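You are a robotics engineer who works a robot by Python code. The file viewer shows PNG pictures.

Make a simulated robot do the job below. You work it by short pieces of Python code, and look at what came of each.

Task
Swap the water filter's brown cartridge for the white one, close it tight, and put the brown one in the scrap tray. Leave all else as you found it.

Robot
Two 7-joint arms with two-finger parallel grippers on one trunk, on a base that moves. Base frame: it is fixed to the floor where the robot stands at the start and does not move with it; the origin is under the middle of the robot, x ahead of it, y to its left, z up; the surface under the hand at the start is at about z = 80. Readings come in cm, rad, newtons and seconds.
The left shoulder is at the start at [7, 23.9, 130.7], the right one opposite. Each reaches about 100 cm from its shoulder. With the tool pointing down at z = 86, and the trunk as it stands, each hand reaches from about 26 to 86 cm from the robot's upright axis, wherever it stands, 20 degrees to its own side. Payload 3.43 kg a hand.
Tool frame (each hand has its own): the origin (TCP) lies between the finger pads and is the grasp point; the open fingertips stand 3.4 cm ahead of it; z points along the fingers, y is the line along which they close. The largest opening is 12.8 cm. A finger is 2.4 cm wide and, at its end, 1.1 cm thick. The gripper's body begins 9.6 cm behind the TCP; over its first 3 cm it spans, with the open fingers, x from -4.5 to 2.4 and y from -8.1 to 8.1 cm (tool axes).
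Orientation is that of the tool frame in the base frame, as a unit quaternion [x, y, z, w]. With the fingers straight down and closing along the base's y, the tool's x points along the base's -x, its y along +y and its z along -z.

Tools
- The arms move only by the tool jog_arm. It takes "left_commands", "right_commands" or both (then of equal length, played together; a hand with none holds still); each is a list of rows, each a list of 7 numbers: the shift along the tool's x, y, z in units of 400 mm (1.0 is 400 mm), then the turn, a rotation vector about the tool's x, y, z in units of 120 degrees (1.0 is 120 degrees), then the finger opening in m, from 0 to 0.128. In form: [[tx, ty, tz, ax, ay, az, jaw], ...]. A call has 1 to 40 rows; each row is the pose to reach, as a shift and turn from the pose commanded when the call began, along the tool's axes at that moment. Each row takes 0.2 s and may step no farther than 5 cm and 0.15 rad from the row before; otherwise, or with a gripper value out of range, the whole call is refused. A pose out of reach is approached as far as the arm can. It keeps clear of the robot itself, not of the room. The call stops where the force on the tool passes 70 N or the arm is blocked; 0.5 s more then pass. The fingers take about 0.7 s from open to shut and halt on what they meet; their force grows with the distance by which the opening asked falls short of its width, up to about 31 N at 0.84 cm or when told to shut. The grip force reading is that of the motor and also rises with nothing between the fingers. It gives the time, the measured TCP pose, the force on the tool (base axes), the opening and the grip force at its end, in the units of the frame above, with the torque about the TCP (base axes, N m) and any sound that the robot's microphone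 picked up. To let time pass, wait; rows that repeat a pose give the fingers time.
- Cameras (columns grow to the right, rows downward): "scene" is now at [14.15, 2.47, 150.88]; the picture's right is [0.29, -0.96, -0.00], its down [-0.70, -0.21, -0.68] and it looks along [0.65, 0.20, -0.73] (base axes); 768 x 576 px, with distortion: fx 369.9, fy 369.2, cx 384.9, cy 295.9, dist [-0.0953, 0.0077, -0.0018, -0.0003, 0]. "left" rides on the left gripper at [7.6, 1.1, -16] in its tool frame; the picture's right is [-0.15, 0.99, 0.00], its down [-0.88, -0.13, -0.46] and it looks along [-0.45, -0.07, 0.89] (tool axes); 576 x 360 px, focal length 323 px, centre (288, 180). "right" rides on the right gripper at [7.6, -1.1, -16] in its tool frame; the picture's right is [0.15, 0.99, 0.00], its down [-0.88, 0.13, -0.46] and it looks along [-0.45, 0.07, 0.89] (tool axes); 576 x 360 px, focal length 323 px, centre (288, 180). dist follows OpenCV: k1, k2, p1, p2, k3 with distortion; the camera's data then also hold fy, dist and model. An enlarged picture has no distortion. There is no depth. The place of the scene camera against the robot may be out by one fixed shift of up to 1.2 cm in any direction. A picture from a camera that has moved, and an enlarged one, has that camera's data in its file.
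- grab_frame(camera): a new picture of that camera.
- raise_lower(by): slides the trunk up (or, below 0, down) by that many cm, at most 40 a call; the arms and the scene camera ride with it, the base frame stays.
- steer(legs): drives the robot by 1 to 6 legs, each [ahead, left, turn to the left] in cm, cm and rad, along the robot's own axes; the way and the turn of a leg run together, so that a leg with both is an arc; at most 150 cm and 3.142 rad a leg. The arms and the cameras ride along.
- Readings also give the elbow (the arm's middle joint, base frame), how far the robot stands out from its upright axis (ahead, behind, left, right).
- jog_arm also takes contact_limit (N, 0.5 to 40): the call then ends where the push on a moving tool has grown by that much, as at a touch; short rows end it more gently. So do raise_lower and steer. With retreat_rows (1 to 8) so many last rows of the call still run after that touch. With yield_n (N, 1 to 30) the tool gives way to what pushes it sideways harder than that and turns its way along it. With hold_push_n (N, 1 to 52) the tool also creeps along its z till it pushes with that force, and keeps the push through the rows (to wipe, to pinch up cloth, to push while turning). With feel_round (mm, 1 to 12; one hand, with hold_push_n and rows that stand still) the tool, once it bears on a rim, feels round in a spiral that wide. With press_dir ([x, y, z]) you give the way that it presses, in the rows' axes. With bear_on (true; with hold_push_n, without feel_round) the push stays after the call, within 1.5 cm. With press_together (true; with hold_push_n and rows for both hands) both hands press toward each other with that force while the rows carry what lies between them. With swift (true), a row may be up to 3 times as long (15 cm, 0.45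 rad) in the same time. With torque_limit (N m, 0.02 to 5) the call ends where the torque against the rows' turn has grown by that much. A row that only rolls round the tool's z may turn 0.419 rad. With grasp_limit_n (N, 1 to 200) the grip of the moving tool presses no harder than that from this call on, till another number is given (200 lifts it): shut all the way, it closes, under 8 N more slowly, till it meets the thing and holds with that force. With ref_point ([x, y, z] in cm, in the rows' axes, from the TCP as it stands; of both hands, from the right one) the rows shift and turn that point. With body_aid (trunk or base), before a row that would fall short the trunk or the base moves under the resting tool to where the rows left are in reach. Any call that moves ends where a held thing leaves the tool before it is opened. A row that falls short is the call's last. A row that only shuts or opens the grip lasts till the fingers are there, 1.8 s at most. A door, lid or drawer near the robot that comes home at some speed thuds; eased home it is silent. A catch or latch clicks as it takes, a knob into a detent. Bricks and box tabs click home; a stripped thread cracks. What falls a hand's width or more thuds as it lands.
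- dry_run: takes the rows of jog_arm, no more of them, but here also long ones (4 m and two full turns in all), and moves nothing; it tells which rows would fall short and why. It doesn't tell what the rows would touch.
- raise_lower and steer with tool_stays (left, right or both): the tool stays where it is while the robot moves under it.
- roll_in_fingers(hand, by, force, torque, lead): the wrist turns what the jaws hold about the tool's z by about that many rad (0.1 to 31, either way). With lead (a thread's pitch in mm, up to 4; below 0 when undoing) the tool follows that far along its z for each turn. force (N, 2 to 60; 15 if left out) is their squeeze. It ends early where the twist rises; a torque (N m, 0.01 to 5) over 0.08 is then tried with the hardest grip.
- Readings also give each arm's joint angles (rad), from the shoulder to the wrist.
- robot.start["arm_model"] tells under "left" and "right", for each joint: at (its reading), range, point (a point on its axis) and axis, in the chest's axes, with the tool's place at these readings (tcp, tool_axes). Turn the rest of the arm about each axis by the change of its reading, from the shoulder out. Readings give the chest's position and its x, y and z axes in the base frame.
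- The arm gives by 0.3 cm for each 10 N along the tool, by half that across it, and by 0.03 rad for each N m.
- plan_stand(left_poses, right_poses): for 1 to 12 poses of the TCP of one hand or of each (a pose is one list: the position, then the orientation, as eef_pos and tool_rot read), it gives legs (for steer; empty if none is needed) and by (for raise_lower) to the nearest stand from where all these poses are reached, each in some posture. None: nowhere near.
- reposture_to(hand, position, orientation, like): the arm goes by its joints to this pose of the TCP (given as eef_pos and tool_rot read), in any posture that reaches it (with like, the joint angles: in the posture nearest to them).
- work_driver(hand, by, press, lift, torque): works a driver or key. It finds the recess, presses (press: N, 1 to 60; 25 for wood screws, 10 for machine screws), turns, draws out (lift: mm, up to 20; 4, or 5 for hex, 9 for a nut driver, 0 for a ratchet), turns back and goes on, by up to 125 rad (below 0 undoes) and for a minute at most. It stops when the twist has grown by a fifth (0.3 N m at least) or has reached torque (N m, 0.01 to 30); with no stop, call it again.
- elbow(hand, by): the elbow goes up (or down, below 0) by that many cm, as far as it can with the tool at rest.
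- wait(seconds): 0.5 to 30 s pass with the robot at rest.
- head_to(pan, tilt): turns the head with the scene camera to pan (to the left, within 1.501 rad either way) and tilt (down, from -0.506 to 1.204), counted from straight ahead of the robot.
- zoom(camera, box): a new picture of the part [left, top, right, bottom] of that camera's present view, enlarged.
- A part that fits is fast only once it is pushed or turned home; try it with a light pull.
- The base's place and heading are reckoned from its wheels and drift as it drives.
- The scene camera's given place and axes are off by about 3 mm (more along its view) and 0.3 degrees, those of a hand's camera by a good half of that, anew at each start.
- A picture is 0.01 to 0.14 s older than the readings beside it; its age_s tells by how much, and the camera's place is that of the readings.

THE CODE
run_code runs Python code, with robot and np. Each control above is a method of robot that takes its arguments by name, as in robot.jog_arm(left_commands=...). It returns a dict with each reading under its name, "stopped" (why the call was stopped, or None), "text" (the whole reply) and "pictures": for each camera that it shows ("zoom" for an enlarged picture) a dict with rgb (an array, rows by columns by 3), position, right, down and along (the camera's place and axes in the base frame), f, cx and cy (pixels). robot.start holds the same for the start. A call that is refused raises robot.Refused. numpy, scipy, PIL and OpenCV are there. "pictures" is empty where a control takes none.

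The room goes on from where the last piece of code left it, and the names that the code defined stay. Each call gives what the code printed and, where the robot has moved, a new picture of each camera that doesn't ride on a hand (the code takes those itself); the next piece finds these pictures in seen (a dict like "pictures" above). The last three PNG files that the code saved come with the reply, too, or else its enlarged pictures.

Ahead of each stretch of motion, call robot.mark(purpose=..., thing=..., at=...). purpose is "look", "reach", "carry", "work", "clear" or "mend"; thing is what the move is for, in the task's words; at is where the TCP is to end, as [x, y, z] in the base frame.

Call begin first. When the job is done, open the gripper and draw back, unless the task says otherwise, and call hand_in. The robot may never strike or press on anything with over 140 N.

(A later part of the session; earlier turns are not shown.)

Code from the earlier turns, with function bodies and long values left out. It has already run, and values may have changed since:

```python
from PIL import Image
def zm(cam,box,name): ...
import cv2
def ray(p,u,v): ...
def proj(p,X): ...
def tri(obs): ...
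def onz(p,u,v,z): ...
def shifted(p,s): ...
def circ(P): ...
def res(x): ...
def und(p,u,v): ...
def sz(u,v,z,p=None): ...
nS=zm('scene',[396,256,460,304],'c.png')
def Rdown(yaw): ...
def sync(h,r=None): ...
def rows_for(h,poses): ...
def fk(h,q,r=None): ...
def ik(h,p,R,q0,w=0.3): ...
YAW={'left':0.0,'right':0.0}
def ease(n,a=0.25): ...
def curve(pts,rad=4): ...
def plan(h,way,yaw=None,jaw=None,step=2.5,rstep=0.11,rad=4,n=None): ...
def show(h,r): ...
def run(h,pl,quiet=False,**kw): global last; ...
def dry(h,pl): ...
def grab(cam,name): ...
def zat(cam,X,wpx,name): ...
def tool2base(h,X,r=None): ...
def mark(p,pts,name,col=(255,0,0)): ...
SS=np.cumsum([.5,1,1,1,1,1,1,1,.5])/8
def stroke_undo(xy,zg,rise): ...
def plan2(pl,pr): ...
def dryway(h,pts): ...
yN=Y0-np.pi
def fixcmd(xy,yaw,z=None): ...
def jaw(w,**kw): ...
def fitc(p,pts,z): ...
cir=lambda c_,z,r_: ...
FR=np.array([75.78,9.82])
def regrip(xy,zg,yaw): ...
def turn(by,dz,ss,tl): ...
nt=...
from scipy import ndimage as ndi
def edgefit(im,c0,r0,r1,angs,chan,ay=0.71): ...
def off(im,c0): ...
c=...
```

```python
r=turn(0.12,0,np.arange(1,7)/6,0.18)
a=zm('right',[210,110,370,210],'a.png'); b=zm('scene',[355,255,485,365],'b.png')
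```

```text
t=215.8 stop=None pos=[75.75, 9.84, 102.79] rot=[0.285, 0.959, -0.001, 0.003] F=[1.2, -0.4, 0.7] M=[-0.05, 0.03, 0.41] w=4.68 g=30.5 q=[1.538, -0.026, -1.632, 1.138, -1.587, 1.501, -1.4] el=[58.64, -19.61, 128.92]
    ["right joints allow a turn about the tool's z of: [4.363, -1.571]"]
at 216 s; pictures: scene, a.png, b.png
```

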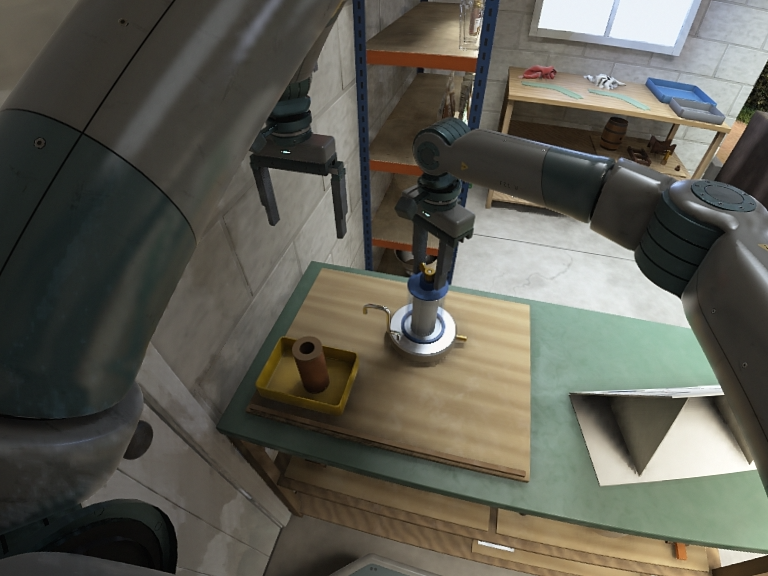

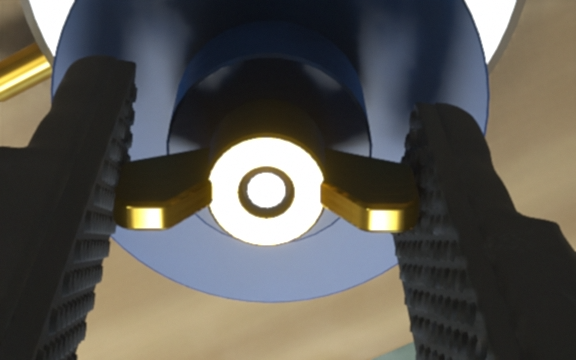

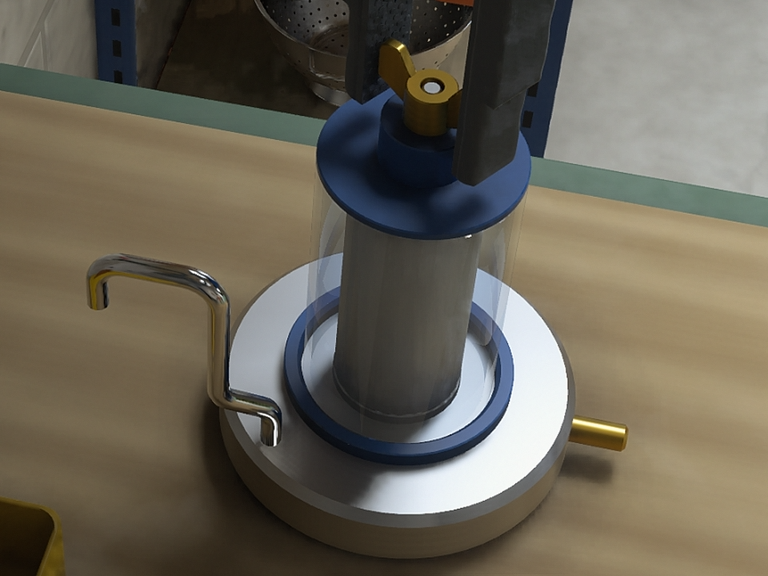

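```python
robot.mark(purpose="clear",thing="wing nut of the water filter",at=[68,-10,120])
jaw(7.0)
r=run('right',plan('right',[[*FR,113],[68,-10,120]],yaw=0.0,jaw=12.8,rad=5,step=2.3))
c=zm('scene',[355,255,485,365],'c.png'); b=zm('left',[0,60,240,210],'b.png'); a=zm('scene',[230,240,560,490],'a.png')
```

```text
t=216.6 stop=None pos=[75.76, 9.82, 102.77] rot=[0.293, 0.956, -0.002, 0.003] F=[-0.2, -0.7, 0.2] M=[0.0, 0.0, -0.04] w=6.99 g=0.1 q=[1.538, -0.026, -1.632, 1.136, -1.585, 1.501, -1.384] el=[58.64, -19.61, 128.92]
    ["right joints allow a turn about the tool's z of: [4.363, -1.571]"]
t=220.4 stop=None pos=[68.08, -10.07, 120.19] rot=[-0.001, 1.0, -0.001, 0.0] F=[0.4, 0.2, -1.3] M=[-0.01, -0.03, 0.02] w=12.69 g=0.0 q=[1.744, 0.476, -1.454, 1.735, -1.389, 1.737, -1.862] el=[54.94, -40.94, 137.9]
    ["right joints allow a turn about the tool's z of: [5.411, -1.047]"]
at 220 s; pictures: scene, c.png, b.png, a.png
```

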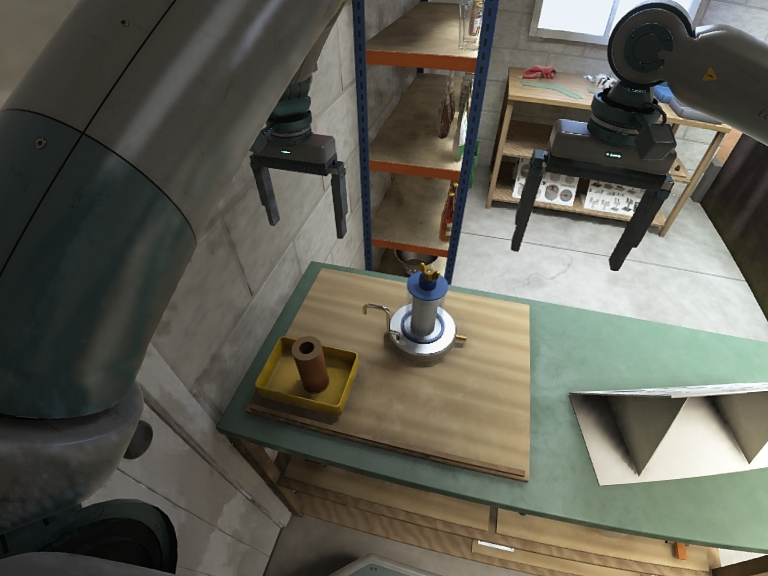

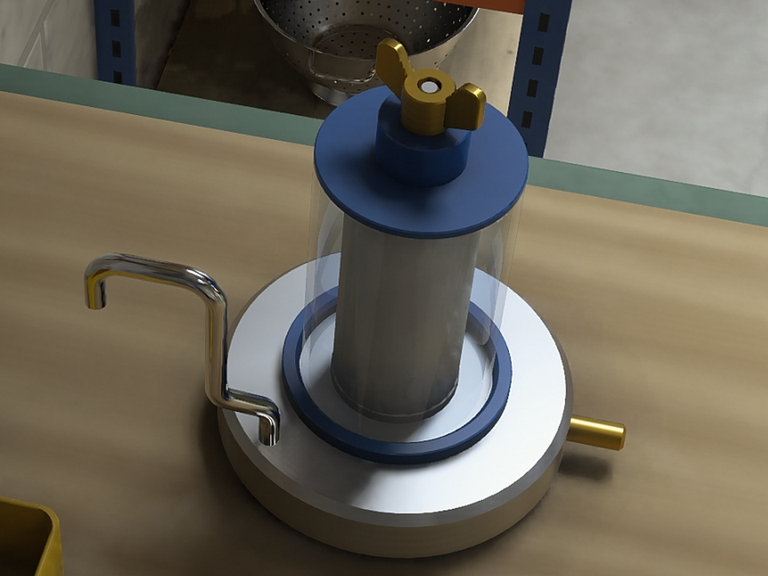

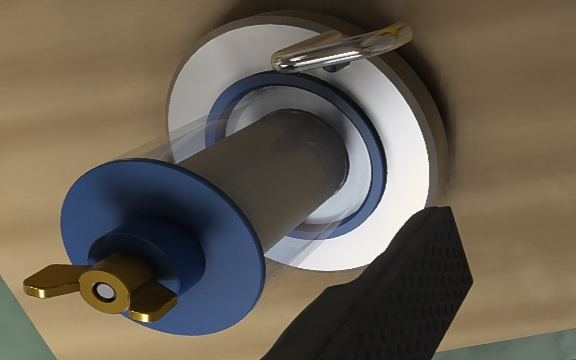

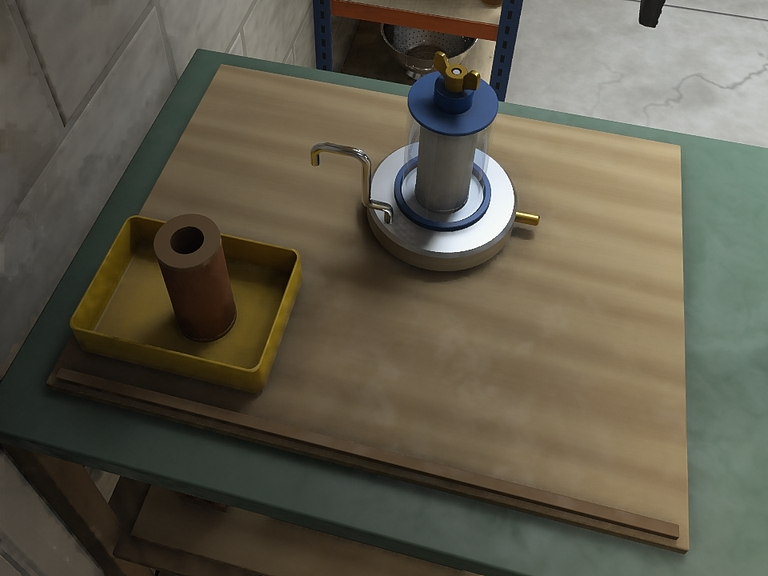

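Request:
hand_in()

```text
Handed in.
```

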